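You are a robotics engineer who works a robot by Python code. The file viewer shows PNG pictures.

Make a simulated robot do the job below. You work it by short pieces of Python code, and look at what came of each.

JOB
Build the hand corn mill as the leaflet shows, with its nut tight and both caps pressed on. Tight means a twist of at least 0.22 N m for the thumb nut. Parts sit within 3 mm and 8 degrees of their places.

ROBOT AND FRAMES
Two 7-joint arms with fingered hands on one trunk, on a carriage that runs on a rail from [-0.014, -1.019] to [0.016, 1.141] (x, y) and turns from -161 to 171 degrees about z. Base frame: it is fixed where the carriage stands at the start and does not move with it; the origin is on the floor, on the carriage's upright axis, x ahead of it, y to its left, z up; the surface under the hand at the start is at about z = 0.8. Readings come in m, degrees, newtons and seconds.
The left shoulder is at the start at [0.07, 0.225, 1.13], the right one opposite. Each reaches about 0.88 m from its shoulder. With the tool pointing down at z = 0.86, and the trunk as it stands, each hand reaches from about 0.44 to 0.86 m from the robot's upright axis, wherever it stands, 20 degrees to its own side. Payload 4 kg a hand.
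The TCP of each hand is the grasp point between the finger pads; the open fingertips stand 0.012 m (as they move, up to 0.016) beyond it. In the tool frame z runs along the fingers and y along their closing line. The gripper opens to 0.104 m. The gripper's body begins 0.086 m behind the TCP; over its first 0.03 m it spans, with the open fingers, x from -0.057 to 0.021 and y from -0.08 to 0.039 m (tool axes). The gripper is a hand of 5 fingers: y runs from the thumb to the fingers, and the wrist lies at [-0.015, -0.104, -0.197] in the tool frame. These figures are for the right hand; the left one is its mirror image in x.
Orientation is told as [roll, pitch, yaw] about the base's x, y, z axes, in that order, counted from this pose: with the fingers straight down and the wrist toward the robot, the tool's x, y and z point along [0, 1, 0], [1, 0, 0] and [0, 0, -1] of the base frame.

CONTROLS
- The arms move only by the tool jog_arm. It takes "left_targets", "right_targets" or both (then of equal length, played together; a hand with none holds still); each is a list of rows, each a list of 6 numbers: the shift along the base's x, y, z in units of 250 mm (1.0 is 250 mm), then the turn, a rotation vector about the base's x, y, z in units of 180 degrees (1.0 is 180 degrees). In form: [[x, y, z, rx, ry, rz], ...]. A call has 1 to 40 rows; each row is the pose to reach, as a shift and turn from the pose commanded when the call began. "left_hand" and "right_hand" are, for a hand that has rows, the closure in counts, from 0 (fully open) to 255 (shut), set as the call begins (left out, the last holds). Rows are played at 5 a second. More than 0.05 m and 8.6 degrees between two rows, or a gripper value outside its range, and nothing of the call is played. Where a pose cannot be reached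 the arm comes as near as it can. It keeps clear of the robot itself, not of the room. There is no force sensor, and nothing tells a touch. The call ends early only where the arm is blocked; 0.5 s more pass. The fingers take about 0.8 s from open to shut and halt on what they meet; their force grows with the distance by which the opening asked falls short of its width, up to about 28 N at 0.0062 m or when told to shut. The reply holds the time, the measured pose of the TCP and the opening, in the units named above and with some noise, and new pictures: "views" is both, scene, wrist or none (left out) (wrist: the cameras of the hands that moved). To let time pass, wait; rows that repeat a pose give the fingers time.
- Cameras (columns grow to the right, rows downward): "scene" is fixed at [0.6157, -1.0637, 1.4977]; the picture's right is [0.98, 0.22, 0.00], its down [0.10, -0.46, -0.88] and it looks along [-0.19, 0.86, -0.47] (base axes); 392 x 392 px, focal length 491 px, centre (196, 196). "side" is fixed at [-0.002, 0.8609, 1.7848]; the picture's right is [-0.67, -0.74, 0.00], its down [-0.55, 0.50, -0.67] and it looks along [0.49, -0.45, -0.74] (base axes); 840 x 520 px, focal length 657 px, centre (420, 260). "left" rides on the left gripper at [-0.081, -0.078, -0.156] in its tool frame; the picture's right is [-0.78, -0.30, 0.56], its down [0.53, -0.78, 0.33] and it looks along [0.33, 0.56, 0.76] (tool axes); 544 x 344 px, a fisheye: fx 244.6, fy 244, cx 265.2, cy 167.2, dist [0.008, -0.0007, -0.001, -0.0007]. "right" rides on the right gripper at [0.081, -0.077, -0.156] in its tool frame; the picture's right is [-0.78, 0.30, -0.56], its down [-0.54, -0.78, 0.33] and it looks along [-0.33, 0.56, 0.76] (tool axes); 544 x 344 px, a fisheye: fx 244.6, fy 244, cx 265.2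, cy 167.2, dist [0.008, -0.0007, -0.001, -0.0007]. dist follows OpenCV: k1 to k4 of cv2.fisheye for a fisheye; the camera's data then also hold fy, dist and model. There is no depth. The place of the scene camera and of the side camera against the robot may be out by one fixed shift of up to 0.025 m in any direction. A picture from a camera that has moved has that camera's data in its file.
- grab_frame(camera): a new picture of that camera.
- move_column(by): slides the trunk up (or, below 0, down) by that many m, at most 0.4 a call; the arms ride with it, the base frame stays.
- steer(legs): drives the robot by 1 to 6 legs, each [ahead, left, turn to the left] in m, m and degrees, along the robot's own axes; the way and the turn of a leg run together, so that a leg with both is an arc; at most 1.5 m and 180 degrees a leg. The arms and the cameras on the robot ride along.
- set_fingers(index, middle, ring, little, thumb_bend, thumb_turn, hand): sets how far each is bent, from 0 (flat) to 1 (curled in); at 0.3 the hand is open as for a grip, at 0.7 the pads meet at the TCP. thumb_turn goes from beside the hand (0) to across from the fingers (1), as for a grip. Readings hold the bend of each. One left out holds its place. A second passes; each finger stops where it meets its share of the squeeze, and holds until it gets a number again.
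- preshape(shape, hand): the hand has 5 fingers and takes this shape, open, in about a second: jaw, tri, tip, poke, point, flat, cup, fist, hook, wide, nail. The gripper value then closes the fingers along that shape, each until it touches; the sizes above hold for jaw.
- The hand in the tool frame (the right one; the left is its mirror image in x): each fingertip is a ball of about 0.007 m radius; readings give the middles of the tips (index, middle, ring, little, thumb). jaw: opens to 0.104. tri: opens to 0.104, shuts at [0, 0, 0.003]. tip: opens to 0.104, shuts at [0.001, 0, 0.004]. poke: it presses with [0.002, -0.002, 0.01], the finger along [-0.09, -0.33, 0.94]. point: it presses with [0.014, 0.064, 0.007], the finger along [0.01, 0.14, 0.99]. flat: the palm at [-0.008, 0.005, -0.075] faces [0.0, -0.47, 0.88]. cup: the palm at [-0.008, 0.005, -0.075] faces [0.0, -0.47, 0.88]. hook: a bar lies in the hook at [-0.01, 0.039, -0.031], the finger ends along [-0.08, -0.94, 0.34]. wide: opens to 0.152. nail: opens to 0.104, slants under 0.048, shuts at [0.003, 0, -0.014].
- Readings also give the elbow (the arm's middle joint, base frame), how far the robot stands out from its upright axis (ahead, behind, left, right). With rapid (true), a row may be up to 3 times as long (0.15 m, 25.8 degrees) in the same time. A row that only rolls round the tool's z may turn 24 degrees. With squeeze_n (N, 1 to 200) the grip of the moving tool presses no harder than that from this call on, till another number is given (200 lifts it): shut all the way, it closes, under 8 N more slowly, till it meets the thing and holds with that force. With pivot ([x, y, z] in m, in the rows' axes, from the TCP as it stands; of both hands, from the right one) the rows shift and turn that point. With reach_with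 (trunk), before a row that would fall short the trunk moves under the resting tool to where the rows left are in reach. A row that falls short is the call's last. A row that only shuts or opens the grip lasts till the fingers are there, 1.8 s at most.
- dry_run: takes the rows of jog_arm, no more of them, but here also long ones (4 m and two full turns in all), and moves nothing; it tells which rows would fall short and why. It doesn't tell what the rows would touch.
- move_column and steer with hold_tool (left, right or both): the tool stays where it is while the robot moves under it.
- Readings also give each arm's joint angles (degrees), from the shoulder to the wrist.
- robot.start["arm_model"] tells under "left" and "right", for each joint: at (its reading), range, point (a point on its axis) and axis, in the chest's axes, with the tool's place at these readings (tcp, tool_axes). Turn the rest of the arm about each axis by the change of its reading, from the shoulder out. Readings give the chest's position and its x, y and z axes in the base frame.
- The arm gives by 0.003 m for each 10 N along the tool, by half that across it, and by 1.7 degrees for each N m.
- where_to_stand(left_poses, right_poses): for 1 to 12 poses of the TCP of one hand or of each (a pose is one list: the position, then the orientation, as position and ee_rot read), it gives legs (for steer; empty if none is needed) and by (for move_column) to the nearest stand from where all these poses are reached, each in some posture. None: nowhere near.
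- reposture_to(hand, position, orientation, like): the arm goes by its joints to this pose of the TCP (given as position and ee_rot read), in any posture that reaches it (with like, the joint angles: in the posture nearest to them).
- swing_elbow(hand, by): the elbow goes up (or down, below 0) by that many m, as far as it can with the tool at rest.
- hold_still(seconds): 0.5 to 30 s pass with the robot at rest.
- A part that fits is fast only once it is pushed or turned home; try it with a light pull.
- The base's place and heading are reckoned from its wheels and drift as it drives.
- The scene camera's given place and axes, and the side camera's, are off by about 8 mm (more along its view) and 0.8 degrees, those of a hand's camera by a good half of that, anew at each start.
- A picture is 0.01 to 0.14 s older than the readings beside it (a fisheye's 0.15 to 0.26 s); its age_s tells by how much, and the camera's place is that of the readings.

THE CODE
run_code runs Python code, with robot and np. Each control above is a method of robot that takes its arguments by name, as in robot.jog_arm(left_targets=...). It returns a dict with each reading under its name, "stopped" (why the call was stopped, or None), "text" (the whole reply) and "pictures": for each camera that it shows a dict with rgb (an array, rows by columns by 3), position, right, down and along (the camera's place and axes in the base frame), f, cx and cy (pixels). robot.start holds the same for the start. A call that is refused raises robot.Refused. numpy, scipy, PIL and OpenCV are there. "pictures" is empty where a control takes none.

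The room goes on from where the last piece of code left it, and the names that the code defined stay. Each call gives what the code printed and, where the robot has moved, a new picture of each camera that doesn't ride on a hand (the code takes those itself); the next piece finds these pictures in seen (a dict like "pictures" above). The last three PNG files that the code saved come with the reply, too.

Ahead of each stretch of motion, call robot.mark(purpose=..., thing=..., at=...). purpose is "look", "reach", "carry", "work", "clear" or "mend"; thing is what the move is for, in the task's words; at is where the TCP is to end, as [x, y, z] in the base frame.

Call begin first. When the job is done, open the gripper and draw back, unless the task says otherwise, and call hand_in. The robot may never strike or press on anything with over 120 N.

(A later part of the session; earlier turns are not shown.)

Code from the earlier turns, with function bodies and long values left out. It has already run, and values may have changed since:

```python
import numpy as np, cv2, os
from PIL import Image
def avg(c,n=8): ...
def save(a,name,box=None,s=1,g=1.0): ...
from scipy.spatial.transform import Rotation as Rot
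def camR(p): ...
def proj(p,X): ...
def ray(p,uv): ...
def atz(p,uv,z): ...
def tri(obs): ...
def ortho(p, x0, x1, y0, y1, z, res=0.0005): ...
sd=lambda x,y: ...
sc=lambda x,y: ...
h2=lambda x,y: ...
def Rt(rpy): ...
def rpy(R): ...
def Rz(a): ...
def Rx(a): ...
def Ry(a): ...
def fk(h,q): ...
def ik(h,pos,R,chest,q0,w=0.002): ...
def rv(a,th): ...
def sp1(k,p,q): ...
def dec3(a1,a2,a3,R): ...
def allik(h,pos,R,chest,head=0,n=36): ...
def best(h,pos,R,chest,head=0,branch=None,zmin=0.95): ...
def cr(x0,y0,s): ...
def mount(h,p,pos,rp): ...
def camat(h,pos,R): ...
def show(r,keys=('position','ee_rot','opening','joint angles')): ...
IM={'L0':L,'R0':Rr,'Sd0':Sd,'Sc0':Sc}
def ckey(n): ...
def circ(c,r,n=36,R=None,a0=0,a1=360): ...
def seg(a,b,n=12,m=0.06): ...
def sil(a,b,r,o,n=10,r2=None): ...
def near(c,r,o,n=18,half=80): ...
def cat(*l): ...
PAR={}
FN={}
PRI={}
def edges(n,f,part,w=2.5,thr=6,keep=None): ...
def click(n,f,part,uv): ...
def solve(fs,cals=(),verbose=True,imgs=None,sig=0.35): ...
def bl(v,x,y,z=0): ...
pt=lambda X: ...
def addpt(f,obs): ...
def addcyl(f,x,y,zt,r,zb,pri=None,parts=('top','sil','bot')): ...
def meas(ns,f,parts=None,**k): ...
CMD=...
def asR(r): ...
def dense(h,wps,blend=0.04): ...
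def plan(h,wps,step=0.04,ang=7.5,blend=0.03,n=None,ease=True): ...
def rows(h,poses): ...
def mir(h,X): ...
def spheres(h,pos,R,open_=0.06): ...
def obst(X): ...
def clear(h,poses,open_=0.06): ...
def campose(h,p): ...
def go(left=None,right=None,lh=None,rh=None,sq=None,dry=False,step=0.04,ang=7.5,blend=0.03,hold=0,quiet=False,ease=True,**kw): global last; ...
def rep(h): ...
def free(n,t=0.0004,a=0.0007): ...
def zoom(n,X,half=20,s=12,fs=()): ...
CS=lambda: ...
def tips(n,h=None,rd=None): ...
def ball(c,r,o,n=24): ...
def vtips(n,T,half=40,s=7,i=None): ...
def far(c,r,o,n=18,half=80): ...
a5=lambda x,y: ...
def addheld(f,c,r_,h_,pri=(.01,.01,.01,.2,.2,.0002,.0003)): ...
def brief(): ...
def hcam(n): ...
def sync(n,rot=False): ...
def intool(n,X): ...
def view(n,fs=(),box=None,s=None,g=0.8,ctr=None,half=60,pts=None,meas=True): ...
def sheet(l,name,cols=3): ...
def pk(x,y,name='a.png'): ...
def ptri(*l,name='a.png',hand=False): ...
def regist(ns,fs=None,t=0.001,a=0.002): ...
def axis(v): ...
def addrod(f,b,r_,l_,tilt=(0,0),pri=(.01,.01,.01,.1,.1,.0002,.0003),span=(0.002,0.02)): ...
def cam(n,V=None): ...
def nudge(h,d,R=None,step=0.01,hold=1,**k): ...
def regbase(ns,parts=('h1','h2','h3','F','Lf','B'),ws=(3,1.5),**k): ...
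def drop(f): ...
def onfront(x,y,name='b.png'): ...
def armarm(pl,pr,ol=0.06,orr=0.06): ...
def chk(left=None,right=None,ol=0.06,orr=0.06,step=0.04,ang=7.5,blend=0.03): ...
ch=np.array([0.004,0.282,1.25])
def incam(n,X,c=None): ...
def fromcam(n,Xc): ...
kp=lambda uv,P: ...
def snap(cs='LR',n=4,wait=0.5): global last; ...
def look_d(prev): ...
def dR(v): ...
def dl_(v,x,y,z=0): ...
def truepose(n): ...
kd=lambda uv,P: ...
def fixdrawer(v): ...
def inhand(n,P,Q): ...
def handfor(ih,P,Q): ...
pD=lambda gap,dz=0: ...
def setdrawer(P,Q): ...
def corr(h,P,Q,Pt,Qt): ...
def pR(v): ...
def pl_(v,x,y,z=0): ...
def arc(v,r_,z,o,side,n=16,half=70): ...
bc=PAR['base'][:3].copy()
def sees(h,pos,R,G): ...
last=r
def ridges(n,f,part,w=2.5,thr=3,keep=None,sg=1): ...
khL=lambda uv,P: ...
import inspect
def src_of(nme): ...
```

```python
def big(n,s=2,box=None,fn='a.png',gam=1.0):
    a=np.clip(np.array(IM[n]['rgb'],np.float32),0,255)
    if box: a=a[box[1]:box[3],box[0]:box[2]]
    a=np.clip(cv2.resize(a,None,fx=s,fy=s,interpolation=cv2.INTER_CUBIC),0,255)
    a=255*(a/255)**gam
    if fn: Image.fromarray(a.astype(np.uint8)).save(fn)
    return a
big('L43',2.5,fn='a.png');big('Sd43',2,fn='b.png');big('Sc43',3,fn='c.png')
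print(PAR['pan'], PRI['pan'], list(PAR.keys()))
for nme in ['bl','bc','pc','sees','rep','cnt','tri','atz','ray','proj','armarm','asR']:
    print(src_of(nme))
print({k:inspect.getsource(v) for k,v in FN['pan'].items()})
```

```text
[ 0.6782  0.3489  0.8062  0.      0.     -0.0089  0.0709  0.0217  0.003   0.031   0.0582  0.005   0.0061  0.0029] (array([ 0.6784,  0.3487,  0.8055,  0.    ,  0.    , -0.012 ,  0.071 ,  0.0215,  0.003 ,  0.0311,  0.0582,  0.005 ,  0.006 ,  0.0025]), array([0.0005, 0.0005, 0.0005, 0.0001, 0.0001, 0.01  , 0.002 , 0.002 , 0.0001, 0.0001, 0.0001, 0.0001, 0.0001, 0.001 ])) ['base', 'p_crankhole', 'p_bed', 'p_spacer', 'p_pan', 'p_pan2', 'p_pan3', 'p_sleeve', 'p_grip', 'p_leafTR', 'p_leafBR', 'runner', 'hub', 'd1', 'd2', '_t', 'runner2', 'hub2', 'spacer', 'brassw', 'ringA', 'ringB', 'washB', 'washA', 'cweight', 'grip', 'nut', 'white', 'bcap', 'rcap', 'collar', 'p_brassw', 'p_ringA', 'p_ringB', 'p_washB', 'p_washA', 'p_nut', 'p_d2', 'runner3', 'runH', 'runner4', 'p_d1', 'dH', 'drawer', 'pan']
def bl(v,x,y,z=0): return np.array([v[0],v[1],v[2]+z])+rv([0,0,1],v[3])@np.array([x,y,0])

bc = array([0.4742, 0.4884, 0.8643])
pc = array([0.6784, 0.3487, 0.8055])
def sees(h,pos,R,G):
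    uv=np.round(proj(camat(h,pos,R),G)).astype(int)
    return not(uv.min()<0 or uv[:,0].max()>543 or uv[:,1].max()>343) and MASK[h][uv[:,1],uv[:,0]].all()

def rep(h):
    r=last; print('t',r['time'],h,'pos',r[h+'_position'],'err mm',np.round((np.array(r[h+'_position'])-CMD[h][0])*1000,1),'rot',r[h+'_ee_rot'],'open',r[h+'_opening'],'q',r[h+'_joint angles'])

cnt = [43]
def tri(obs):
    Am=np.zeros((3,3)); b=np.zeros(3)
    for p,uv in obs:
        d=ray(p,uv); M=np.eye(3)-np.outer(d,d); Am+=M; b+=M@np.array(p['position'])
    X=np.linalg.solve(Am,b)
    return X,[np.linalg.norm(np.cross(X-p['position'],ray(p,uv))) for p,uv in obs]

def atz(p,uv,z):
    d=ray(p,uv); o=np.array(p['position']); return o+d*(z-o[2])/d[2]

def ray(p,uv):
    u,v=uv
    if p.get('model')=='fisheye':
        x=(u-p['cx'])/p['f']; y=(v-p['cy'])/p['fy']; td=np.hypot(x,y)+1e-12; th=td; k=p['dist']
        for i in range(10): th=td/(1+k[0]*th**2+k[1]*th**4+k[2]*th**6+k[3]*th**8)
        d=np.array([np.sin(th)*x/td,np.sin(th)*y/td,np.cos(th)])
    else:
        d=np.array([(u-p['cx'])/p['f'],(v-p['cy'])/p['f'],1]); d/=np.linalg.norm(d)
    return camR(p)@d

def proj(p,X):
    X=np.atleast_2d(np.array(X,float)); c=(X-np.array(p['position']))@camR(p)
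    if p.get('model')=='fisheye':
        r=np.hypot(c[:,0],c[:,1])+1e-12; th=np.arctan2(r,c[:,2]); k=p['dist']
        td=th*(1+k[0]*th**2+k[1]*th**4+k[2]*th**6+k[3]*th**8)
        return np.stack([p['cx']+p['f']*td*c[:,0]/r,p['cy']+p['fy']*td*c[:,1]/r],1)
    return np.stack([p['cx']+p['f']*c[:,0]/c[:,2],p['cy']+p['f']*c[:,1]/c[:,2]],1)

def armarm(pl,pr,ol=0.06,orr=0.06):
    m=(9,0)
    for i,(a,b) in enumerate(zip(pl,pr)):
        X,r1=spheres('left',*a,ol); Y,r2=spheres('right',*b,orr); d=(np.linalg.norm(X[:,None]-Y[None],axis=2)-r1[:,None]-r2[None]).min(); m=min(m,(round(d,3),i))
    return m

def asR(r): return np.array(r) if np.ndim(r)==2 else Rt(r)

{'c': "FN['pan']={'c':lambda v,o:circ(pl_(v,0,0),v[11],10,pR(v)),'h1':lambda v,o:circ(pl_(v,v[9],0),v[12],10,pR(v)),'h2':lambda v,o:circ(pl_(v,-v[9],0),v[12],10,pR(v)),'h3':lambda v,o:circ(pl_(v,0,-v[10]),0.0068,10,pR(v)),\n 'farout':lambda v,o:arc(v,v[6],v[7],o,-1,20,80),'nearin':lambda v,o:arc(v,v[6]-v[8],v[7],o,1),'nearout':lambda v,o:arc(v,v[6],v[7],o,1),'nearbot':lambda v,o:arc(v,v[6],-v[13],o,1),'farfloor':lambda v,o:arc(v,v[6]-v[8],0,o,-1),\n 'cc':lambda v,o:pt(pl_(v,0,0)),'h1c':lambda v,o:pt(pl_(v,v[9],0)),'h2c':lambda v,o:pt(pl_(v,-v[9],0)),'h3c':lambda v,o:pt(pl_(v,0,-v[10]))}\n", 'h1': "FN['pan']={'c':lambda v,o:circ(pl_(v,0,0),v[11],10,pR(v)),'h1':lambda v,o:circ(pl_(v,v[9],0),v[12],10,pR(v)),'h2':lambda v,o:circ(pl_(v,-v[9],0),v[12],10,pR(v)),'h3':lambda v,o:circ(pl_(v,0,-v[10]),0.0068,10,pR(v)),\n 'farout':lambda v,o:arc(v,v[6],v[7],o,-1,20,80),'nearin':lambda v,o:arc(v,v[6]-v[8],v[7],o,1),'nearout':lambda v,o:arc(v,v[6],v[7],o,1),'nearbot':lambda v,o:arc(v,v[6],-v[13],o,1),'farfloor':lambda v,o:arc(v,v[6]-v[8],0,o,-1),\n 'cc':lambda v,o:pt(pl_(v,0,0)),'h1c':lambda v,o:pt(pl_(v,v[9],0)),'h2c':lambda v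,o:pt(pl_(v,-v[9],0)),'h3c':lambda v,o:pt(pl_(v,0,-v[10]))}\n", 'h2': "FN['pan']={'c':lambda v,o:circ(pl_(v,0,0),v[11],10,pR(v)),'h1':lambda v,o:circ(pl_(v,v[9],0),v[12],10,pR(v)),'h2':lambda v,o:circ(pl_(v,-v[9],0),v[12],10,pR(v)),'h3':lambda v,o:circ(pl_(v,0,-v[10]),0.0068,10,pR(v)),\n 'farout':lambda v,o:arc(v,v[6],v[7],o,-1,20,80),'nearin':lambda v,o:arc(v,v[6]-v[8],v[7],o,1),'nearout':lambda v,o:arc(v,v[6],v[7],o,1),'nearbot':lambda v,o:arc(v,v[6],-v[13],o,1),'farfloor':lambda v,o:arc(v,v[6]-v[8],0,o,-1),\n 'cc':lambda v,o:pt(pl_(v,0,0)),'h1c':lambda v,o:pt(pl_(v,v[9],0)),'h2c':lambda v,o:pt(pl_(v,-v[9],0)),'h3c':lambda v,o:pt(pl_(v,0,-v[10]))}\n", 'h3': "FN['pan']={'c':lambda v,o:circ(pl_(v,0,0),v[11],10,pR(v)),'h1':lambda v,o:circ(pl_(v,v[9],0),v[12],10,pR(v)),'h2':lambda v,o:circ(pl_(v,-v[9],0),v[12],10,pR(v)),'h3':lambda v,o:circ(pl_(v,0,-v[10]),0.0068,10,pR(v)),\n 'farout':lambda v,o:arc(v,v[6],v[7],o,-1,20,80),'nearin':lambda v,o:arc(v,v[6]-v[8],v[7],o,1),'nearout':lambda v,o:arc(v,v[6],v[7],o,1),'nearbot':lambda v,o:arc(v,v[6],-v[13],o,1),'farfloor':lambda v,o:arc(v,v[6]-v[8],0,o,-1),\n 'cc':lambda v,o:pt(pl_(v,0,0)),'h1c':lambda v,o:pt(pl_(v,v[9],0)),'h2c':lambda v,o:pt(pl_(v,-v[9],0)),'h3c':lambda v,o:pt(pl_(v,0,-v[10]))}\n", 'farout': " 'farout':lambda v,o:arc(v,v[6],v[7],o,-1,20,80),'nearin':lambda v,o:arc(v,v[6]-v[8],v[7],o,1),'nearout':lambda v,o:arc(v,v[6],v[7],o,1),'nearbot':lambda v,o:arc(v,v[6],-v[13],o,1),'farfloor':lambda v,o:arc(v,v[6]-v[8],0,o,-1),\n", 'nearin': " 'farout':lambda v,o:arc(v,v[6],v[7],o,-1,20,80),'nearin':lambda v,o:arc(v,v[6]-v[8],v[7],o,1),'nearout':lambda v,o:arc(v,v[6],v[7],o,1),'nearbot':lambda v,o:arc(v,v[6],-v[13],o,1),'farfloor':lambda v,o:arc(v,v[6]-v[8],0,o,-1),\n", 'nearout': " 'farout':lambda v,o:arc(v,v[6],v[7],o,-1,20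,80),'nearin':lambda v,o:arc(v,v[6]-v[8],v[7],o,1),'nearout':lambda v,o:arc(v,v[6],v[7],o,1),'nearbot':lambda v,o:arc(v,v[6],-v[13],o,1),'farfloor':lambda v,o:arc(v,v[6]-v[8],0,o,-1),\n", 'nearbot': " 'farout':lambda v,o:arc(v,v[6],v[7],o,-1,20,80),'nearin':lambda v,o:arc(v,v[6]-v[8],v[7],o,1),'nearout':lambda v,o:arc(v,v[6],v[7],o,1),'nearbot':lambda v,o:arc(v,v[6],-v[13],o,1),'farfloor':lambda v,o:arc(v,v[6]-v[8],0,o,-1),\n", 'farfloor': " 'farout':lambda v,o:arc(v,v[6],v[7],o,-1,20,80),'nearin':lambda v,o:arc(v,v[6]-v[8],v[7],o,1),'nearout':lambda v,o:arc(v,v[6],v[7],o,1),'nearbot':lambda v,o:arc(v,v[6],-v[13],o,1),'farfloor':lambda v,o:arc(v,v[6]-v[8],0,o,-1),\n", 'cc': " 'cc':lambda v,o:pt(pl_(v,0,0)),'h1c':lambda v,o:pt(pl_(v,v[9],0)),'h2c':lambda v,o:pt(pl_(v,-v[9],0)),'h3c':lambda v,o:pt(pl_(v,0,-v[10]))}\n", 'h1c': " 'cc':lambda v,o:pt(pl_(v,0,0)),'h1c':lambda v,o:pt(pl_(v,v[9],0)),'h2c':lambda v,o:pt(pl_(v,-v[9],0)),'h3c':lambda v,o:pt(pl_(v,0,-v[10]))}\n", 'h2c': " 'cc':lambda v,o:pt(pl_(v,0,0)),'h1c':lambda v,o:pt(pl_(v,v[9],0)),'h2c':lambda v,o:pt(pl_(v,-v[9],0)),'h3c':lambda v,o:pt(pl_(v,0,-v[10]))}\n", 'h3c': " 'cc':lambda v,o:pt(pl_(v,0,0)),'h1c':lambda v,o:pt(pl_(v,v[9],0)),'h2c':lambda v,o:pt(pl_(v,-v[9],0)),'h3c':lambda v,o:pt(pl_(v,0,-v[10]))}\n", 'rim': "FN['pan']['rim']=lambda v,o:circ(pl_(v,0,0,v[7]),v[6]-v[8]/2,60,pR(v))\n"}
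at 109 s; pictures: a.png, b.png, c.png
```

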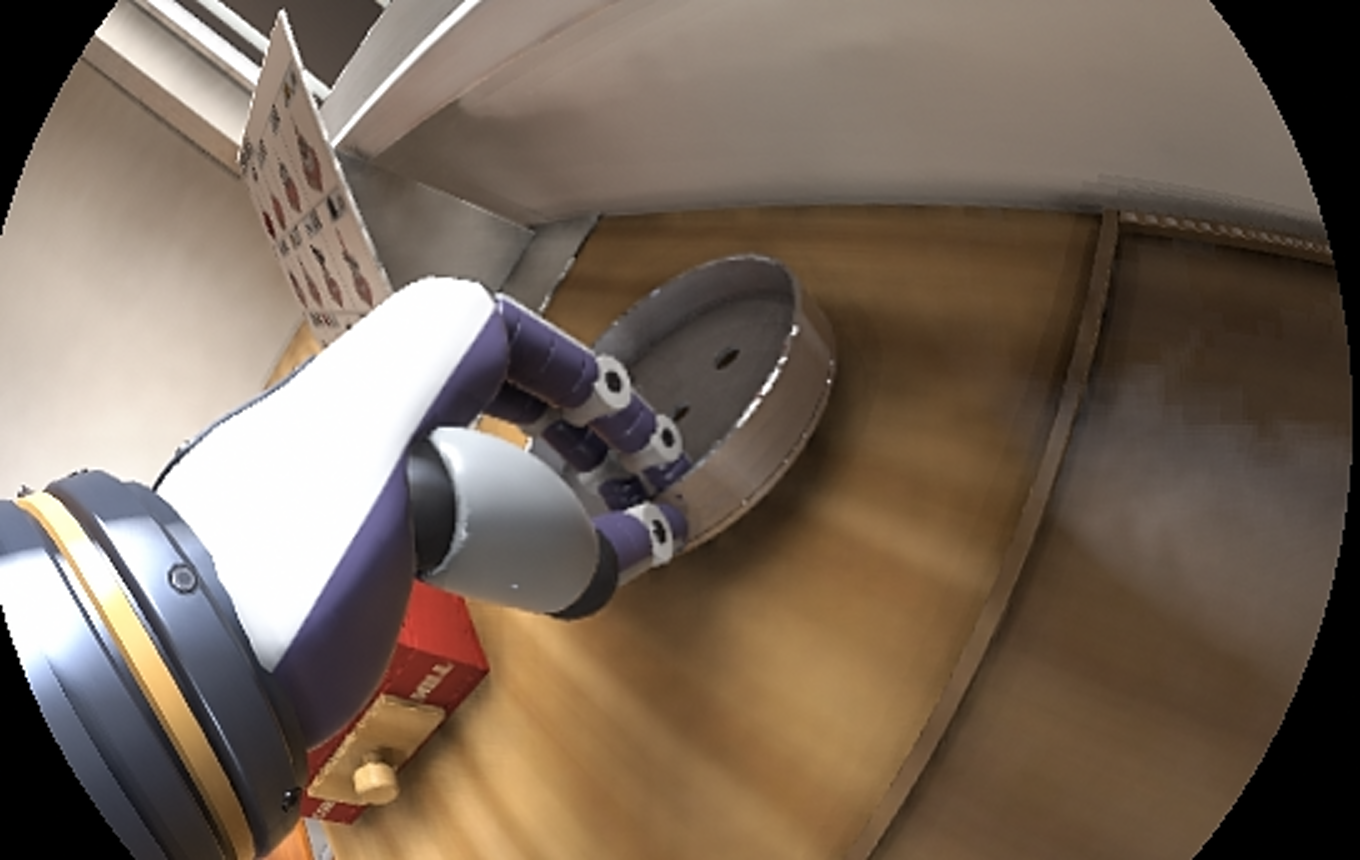

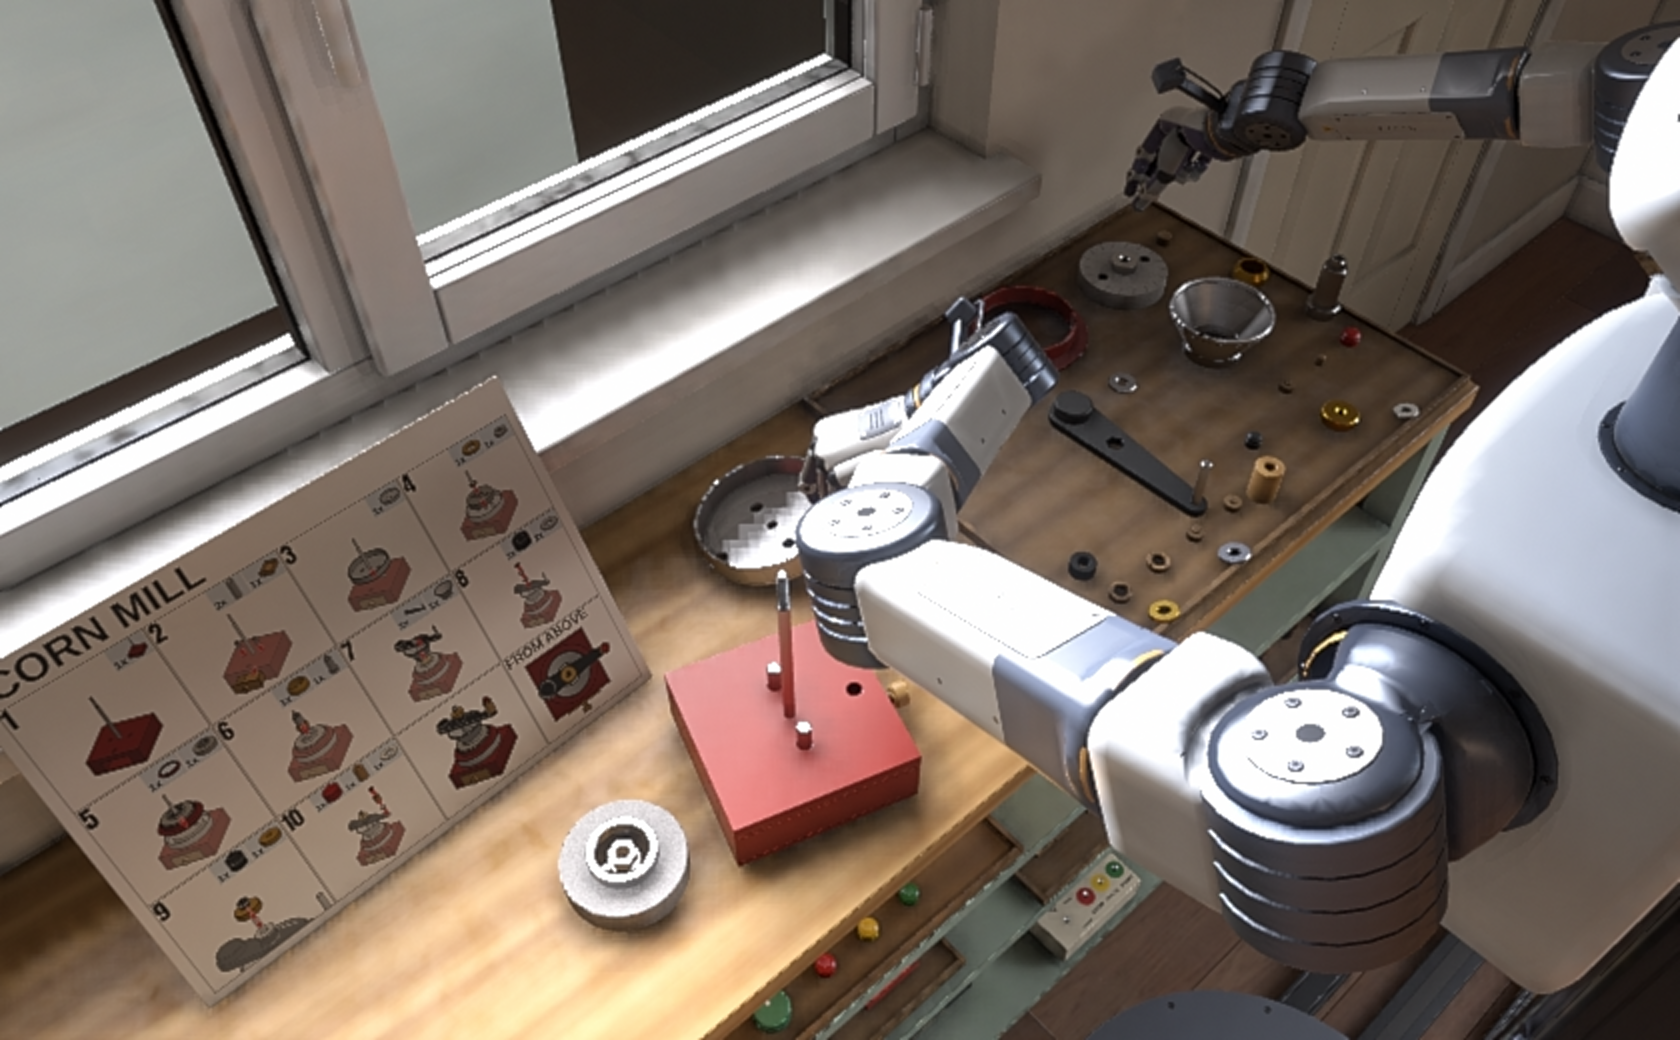

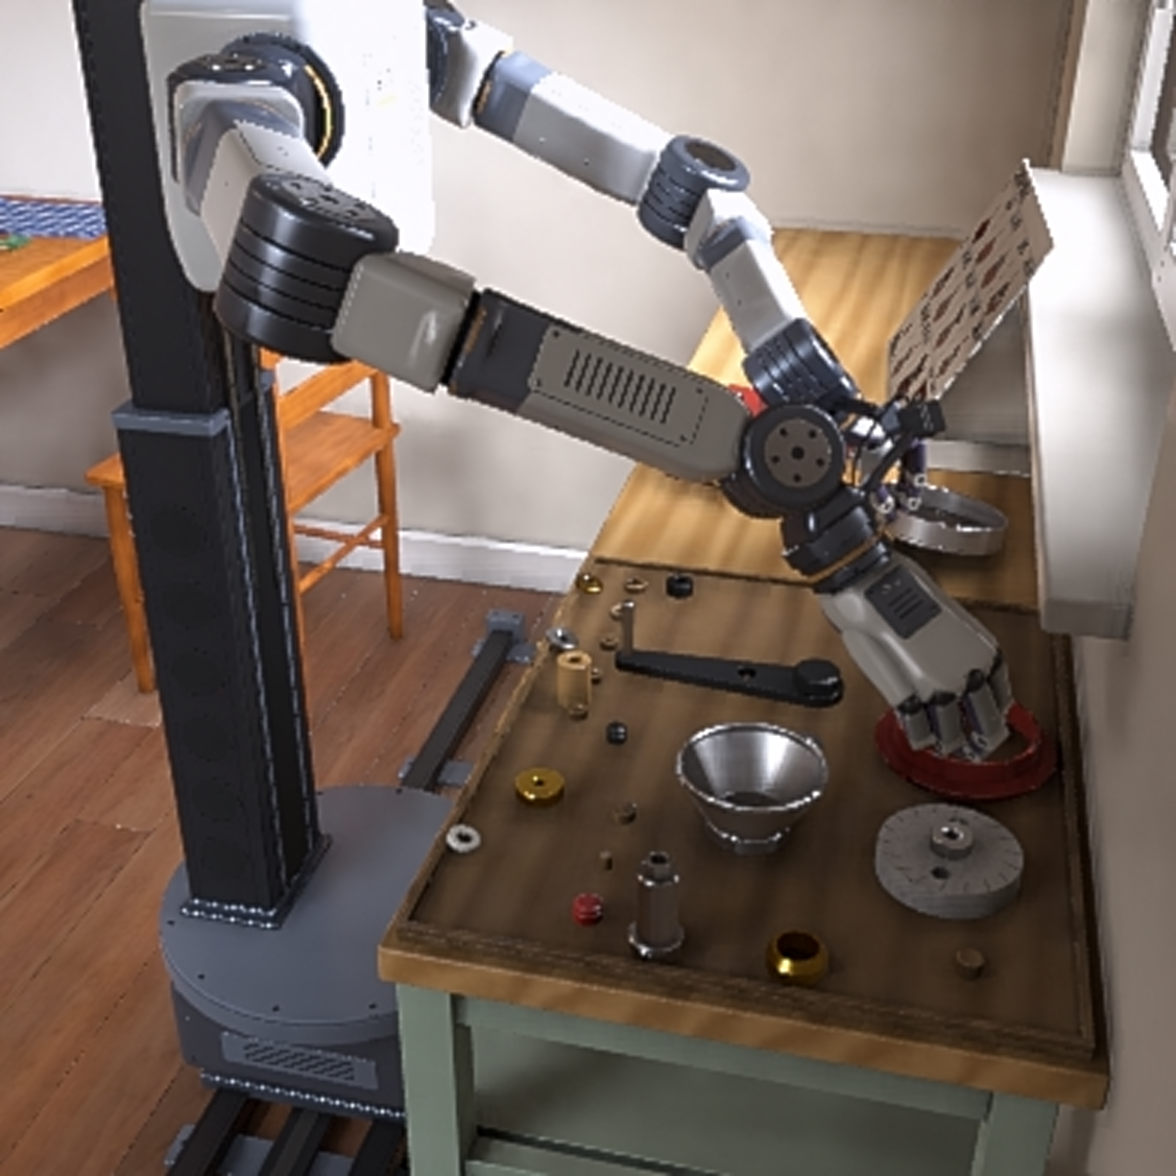

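```python
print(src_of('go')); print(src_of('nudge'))
pan0=PAR['pan'].copy()
ax_=np.array([-np.sin(np.radians(50)),np.cos(np.radians(50)),0])
Rs=Rot.from_rotvec(ax_*np.radians(12))
pin0=np.array([0.633,0.295,0.8204])
v=pan0.copy(); v[:3]=pin0+Rs.apply(pan0[:3]-pin0)+np.array([-0.005,0,0.03]); v[3:6]=(Rs*Rot.from_rotvec(pan0[3:6])).as_rotvec()
drop('pan'); PAR['pan']=v; pr=PRI['pan'][1].copy(); pr[:6]=[.01,.01,.01,.2,.2,.1]; pr[6:]=0.00005; PRI['pan']=(v.copy(),pr)
FN['pan_all']=FN['pan']
FN['pan']={k:FN['pan_all'][k] for k in ['rim','c','h1','h2','h3','nearbot','farfloor','cc','h1c','h2c','h3c']}
sheet([view('L43',['pan'],ctr=v[:3],half=85,s=5),view('Sd43',['pan'],ctr=v[:3],half=42,s=10),view('Sc43',['pan'],ctr=v[:3],half=30,s=14)],'a.png',2)
```

```text
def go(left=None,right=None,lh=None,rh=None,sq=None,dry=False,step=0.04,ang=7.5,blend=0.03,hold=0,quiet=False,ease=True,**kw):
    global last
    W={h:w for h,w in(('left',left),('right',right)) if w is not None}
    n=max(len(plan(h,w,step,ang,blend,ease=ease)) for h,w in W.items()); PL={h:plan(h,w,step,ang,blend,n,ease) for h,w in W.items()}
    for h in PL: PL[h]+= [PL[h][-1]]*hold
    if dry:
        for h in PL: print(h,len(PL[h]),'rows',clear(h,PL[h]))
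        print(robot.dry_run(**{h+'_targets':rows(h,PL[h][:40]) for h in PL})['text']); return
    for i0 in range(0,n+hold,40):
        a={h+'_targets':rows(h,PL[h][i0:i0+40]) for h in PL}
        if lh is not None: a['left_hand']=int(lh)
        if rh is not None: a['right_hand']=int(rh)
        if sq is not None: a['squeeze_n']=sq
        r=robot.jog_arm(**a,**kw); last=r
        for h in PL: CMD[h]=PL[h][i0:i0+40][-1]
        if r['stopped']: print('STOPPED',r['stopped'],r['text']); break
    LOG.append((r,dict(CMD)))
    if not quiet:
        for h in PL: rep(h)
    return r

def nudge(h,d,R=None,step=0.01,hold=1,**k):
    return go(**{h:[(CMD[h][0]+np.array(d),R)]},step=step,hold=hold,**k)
at 109 s; pictures: a.png
```

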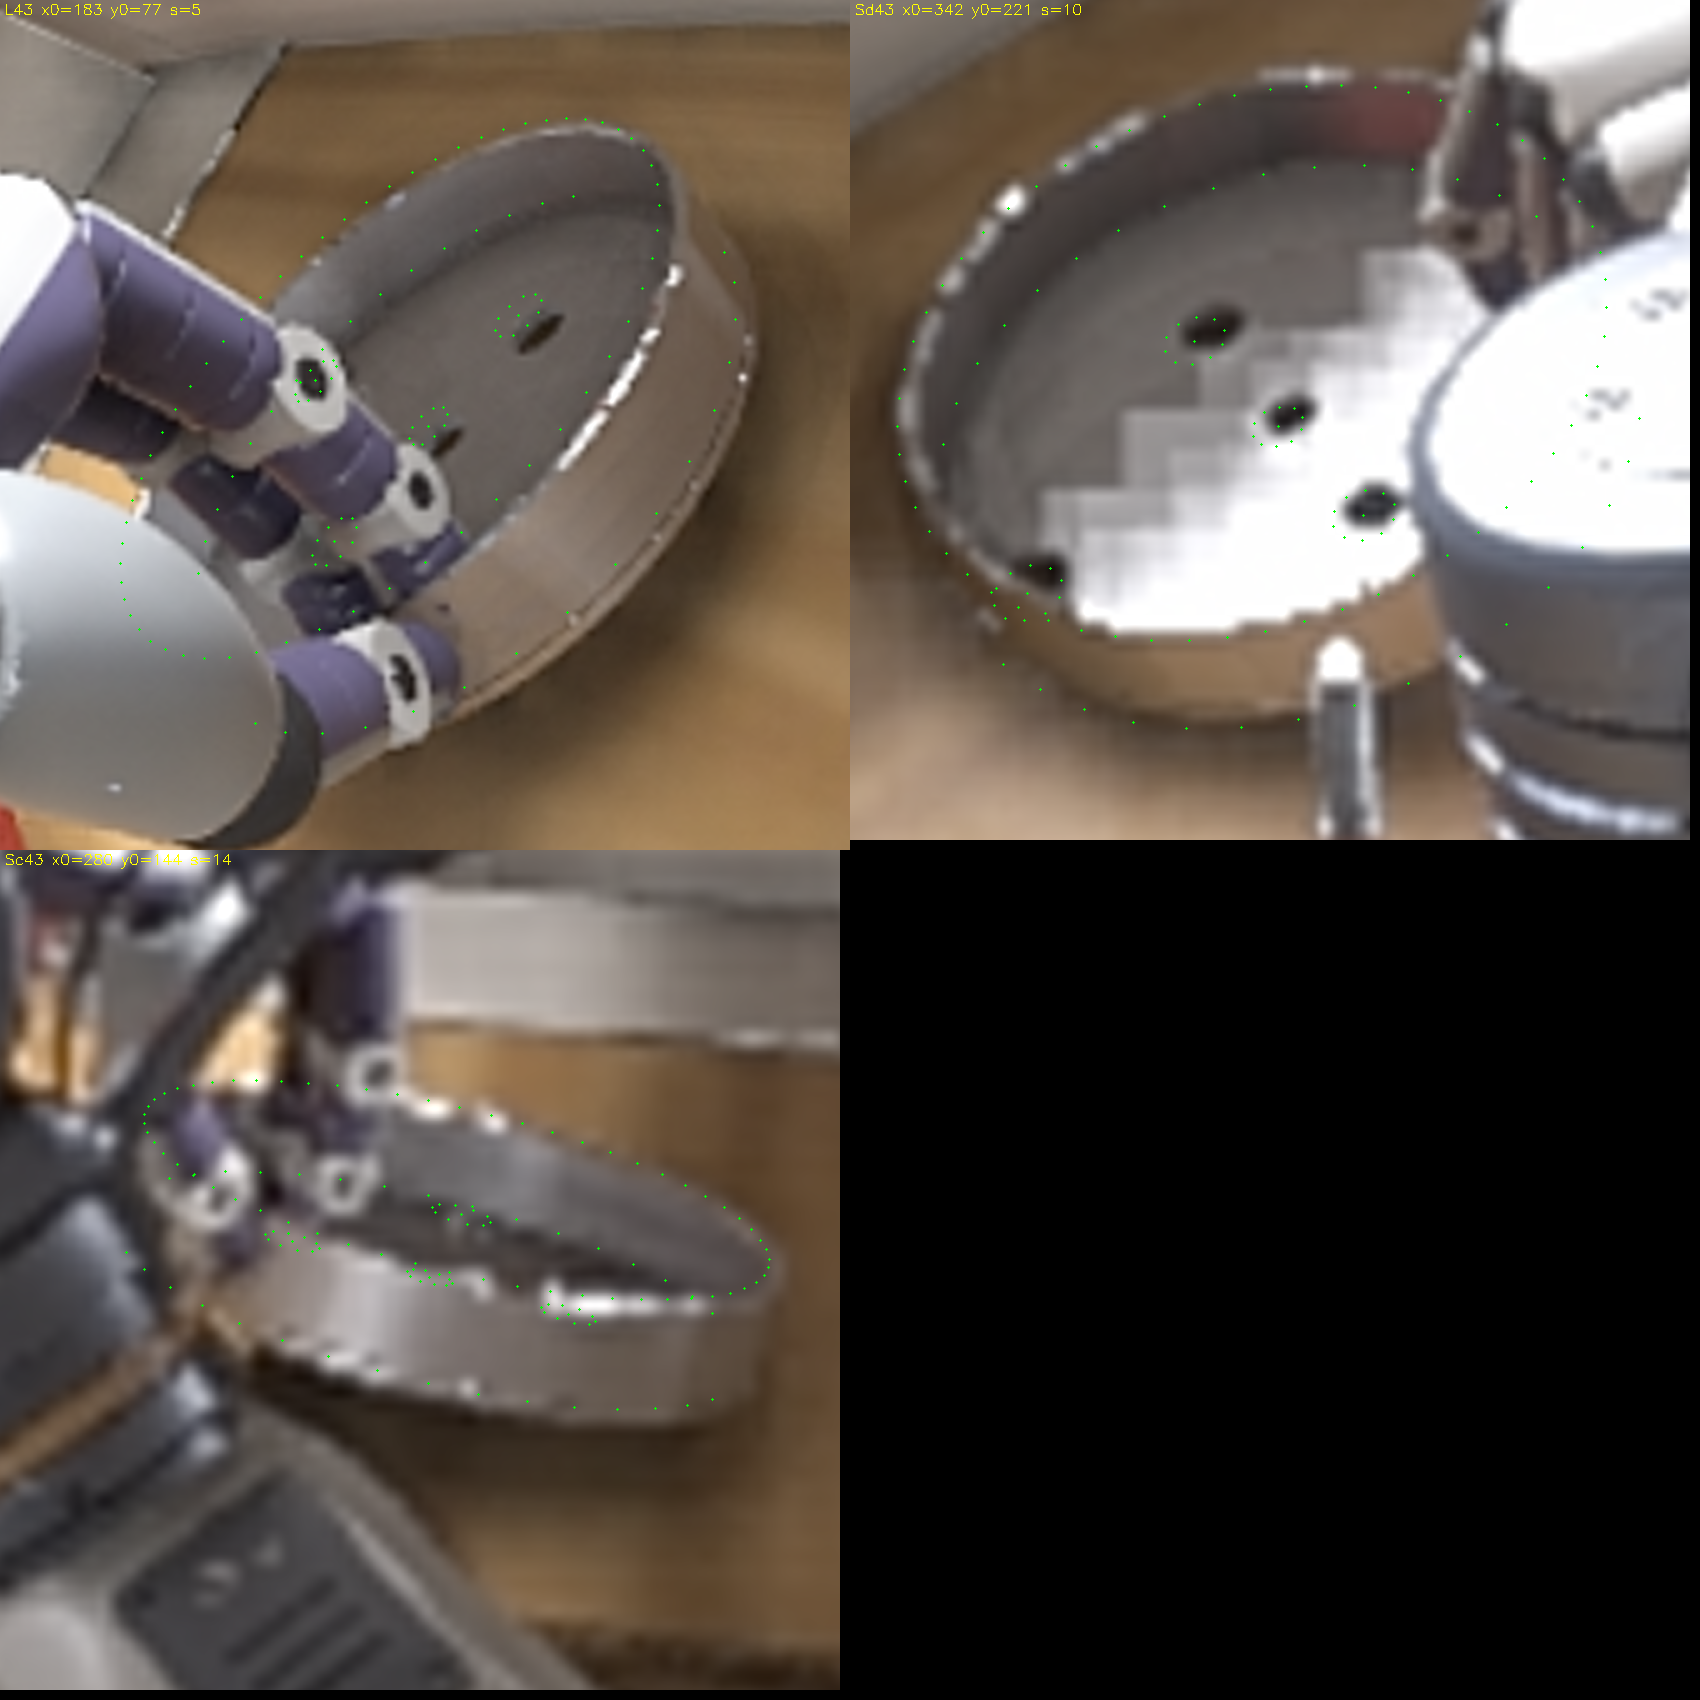

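```python
def cl(f,part,x,y,name='a.png'):
    n,uv=pk(x,y,name); click(n,f,part,uv)
cl('pan','h2c',1212,328); cl('pan','cc',1291,415); cl('pan','h1c',1373,504); cl('pan','h2c',541,333)
free('L43',0.0015,0.003)
solve(['pan'],cals=('L43',))
kL=lambda uv,P: uv[0]>245 and not (uv[0]<280 and uv[1]>140)
kD=lambda uv,P: uv[0]<397
kC=lambda uv,P: uv[0]>310
for w in (3,1.5):
    for n,k in (('L43',kL),('Sd43',kD),('Sc43',kC)):
        ridges(n,'pan','rim',w=w,keep=k)
    solve(['pan'],cals=('L43',))
v=PAR['pan']
print('tilt',np.degrees(v[3:6]), 'lowest', circ(pl_(v,0,0,-0.003),0.071,72,pR(v))[0][:,2].min())
sheet([view('L43',['pan'],ctr=v[:3],half=85,s=5),view('Sd43',['pan'],ctr=v[:3],half=42,s=10),view('Sc43',['pan'],ctr=v[:3],half=30,s=14)],'a.png',2)
print(truepose('L43'))
```

```text
calL43 [ 0.0018  0.0003  0.0012  0.0011 -0.0017 -0.0012] +- [1.1044 1.4811 1.3458 2.9376 2.8583 2.923 ]
pan [ 0.6712  0.3412  0.821  -0.1662  0.1549 -0.0401  0.0709  0.0217  0.003   0.031   0.0582  0.005   0.0061  0.0029] +- [  1.0833   0.8513   1.4959 196.2108  36.4679  20.8711   0.05     0.05     0.05     0.05     0.05     0.05     0.05     0.05  ]
{'Sd43': (6, 0.05), 'L43': (2, 0.07)}
calL43 [ 0.0022  0.0008  0.0008 -0.0007 -0.0002 -0.0011] +- [0.8476 0.9004 1.038  2.4588 2.6253 2.8014]
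pan [ 0.6713  0.3413  0.8221 -0.166   0.1445 -0.0468  0.0709  0.0217  0.003   0.031   0.0582  0.005   0.0061  0.0029] +- [ 0.2539  0.2202  0.2675  3.124   3.5789 16.1936  0.049   0.0498  0.0497  0.0499  0.05    0.05    0.05    0.05  ]
{'Sd43': (44, 0.16), 'L43': (32, 0.2), 'Sc43': (32, 0.12)}
calL43 [ 0.0021  0.0008  0.0007 -0.0002 -0.0002 -0.0011] +- [0.8532 0.9054 1.0391 2.4638 2.6298 2.8018]
pan [ 0.6713  0.3413  0.8221 -0.166   0.1443 -0.0467  0.0709  0.0217  0.003   0.031   0.0582  0.005   0.0061  0.0029] +- [ 0.2535  0.2209  0.2683  3.0741  3.5815 16.159   0.049   0.0498  0.0497  0.0499  0.05    0.05    0.05    0.05  ]
{'Sd43': (44, 0.15), 'L43': (30, 0.16), 'Sc43': (30, 0.12)}
tilt [-9.5086  8.2664 -2.6763] lowest 0.8036667969357677
(array([0.6281, 0.2953, 0.8509]), array([[-0.7641,  0.6344,  0.1172],
       [ 0.6451,  0.7523,  0.1339],
       [-0.0032,  0.178 , -0.984 ]]))
at 109 s; pictures: a.png
```

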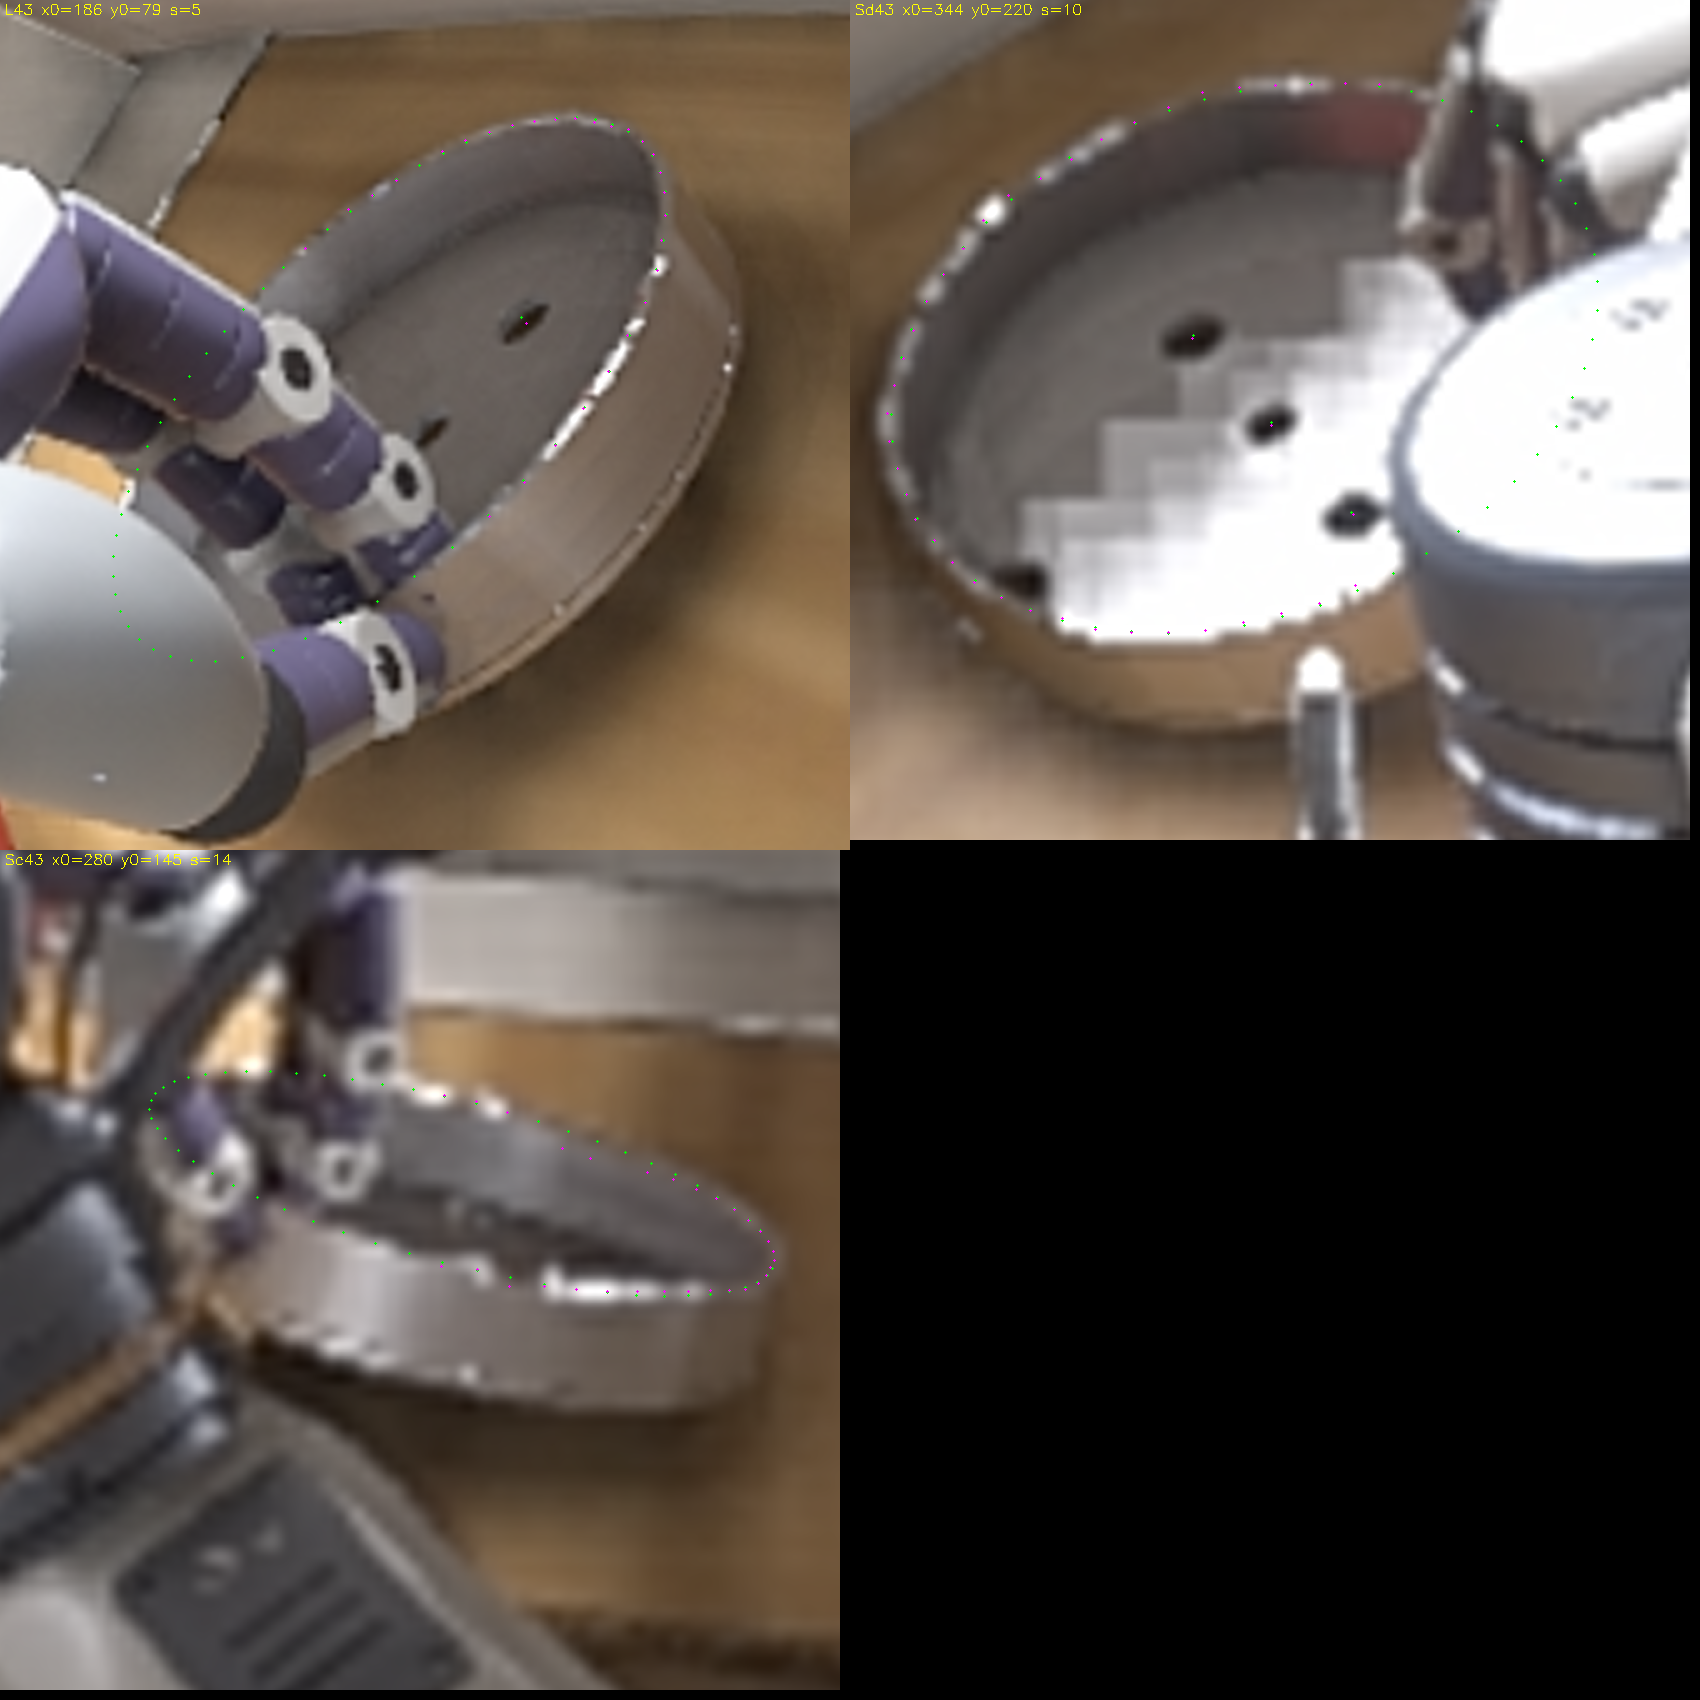

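```python
def ontool(n,uv,x):
    p,R=truepose(n); c=cam(n); o=(np.array(c['position'])-p)@R; d=ray(c,uv)@R
    return o+d*(x-o[0])/d[0]
for nme,xy,x in [('DIP',(405,480),-0.019),('PIP',(295,368),-0.02),('thumbIP',(390,667),-0.011),('tipL',(358,555),-0.011),('tipR',(447,530),-0.011),('thumbtip',(443,650),-0.002)]:
    n,uv=pk(*xy); print(nme,ontool(n,uv,x))
p,R=truepose('L43'); v=PAR['pan']
a_=np.linspace(0,360,361); P_,_=circ(pl_(v,0,0,v[7]),v[6]-0.0015,360,pR(v)); T_=(P_-p)@R; i=np.argmin(np.linalg.norm(T_,axis=1)); print('rim in tool',T_[i]); print('pan z in tool',pR(v)[:,2]@R)
print(IM['L42']['read']['left_fingertips'],IM['L42']['read']['left_bend'])
sheet([view('L43',[],box=(225,130,305,230),s=9),view('L42',[],box=(225,130,305,230),s=9)],'a.png',2)
```

```text
DIP [-0.019   0.0115 -0.0153]
PIP [-0.02    0.021  -0.0388]
thumbIP [-0.011  -0.0176 -0.0233]
tipL [-0.011   0.001  -0.0217]
tipR [-0.011   0.0166  0.0116]
thumbtip [-0.002  -0.0017  0.013 ]
rim in tool [-0.0004  0.0014 -0.0073]
pan z in tool [-0.0114  0.3881 -0.9215]
[[-0.0086, 0.0047, 0.0027], [0.0088, 0.0051, 0.0042], [0.0254, -0.0073, -0.0609], [0.0358, -0.0078, -0.0672], [0.0001, -0.006, 0.0019]] [0.71, 0.7, 0.99, 1.0, 0.7, 1.0]
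at 109 s; pictures: a.png
```

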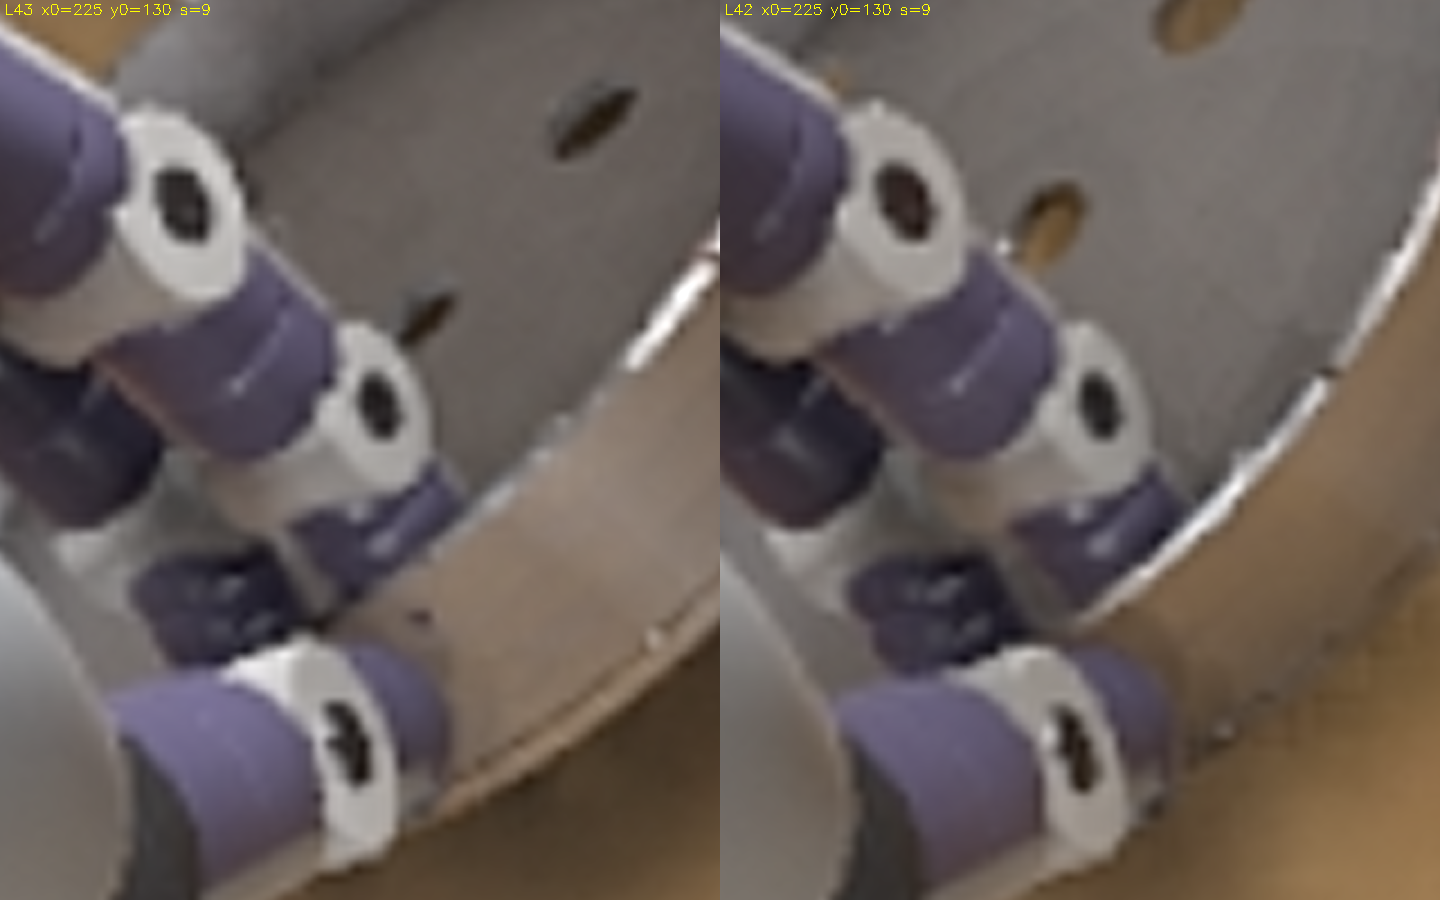

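```python
u50=np.array([np.cos(np.radians(50)),np.sin(np.radians(50)),0])
tg=CMD['left'][0]-0.012*u50+np.array([0,0,0.003])
for yaw in (50,0,-45,-70,-90,-110,-125,-140):
  for pit in (-10,-20,-30,-40):
    u=np.array([np.cos(np.radians(yaw)),np.sin(np.radians(yaw)),0])
    print(yaw,pit,[(round(best('left',np.r_[bc[:2],z]-0.07*u,Rt([0,pit,yaw]),ch,branch=1)[0],1),clear('left',[(np.r_[bc[:2],z]-0.07*u,Rt([0,pit,yaw]))],0.007).get('leaf',('',))[0]) for z in (1.07,0.95,0.88)])
chk(left=[(tg,[0,-28,50])],ol=0.007,ang=5)
```

```text
50 -10 [(np.float64(12.0), ''), (np.float64(10.8), ''), (np.float64(9.5), '')]
50 -20 [(np.float64(9.6), ''), (np.float64(1.7), ''), (np.float64(3.3), '')]
50 -30 [(np.float64(3.6), ''), (np.float64(-3.5), ''), (np.float64(-3.3), '')]
50 -40 [(np.float64(-3.1), ''), (np.float64(-5.1), ''), (np.float64(-8.0), '')]
0 -10 [(-99, ''), (-99, ''), (np.float64(-13.6), '')]
0 -20 [(-99, ''), (-99, ''), (np.float64(5.2), '')]
0 -30 [(-99, ''), (-99, ''), (np.float64(8.7), '')]
0 -40 [(-99, ''), (np.float64(1.1), ''), (np.float64(13.2), '')]
-45 -10 [(np.float64(10.6), ''), (np.float64(15.5), ''), (np.float64(22.1), '')]
-45 -20 [(np.float64(9.5), ''), (np.float64(16.4), ''), (np.float64(24.0), '')]
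-45 -30 [(np.float64(9.7), ''), (np.float64(18.8), ''), (np.float64(27.5), '')]
-45 -40 [(np.float64(11.1), ''), (np.float64(22.5), ''), (np.float64(32.3), '')]
-70 -10 [(np.float64(28.9), ''), (np.float64(33.1), ''), (np.float64(39.0), '')]
-70 -20 [(np.float64(30.2), ''), (np.float64(36.1), ''), (np.float64(42.9), '')]
-70 -30 [(np.float64(32.2), ''), (np.float64(40.0), ''), (np.float64(47.9), '')]
-70 -40 [(np.float64(34.7), ''), (np.float64(44.6), ''), (np.float64(53.9), '')]
-90 -10 [(np.float64(37.5), ''), (np.float64(45.0), ''), (np.float64(47.2), '')]
-90 -20 [(np.float64(34.5), ''), (np.float64(37.5), ''), (np.float64(40.1), '')]
-90 -30 [(np.float64(29.2), ''), (np.float64(35.4), ''), (np.float64(34.8), '')]
-90 -40 [(np.float64(28.3), ''), (np.float64(27.5), ''), (np.float64(29.5), '')]
-110 -10 [(np.float64(26.5), ''), (np.float64(34.0), ''), (np.float64(35.7), '')]
-110 -20 [(np.float64(21.7), ''), (np.float64(27.9), ''), (np.float64(29.0), '')]
-110 -30 [(np.float64(18.6), ''), (np.float64(21.0), ''), (np.float64(20.9), '')]
-110 -40 [(np.float64(19.3), ''), (np.float64(19.8), ''), (np.float64(16.0), 0.039)]
-125 -10 [(np.float64(19.8), ''), (np.float64(26.4), ''), (np.float64(27.8), '')]
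-125 -20 [(np.float64(13.5), ''), (np.float64(18.1), ''), (np.float64(20.4), '')]
-125 -30 [(np.float64(7.5), ''), (np.float64(10.1), ''), (np.float64(8.4), 0.012)]
-125 -40 [(np.float64(3.1), ''), (np.float64(0.7), 0.02), (-99, -0.014)]
-140 -10 [(np.float64(13.3), ''), (np.float64(19.0), ''), (np.float64(22.2), 0.037)]
-140 -20 [(np.float64(4.3), ''), (np.float64(9.9), 0.038), (np.float64(10.3), 0.004)]
-140 -30 [(np.float64(-4.1), ''), (np.float64(-3.7), 0.007), (-99, -0.027)]
-140 -40 [(np.float64(-14.8), ''), (-99, -0.022), (-99, -0.056)]
left 6 rows {'table': (0.037, 0, 23)}
arm-arm (np.float64(0.255), 5)
every row is in reach
left
at 109 s; pictures: scene, side
```

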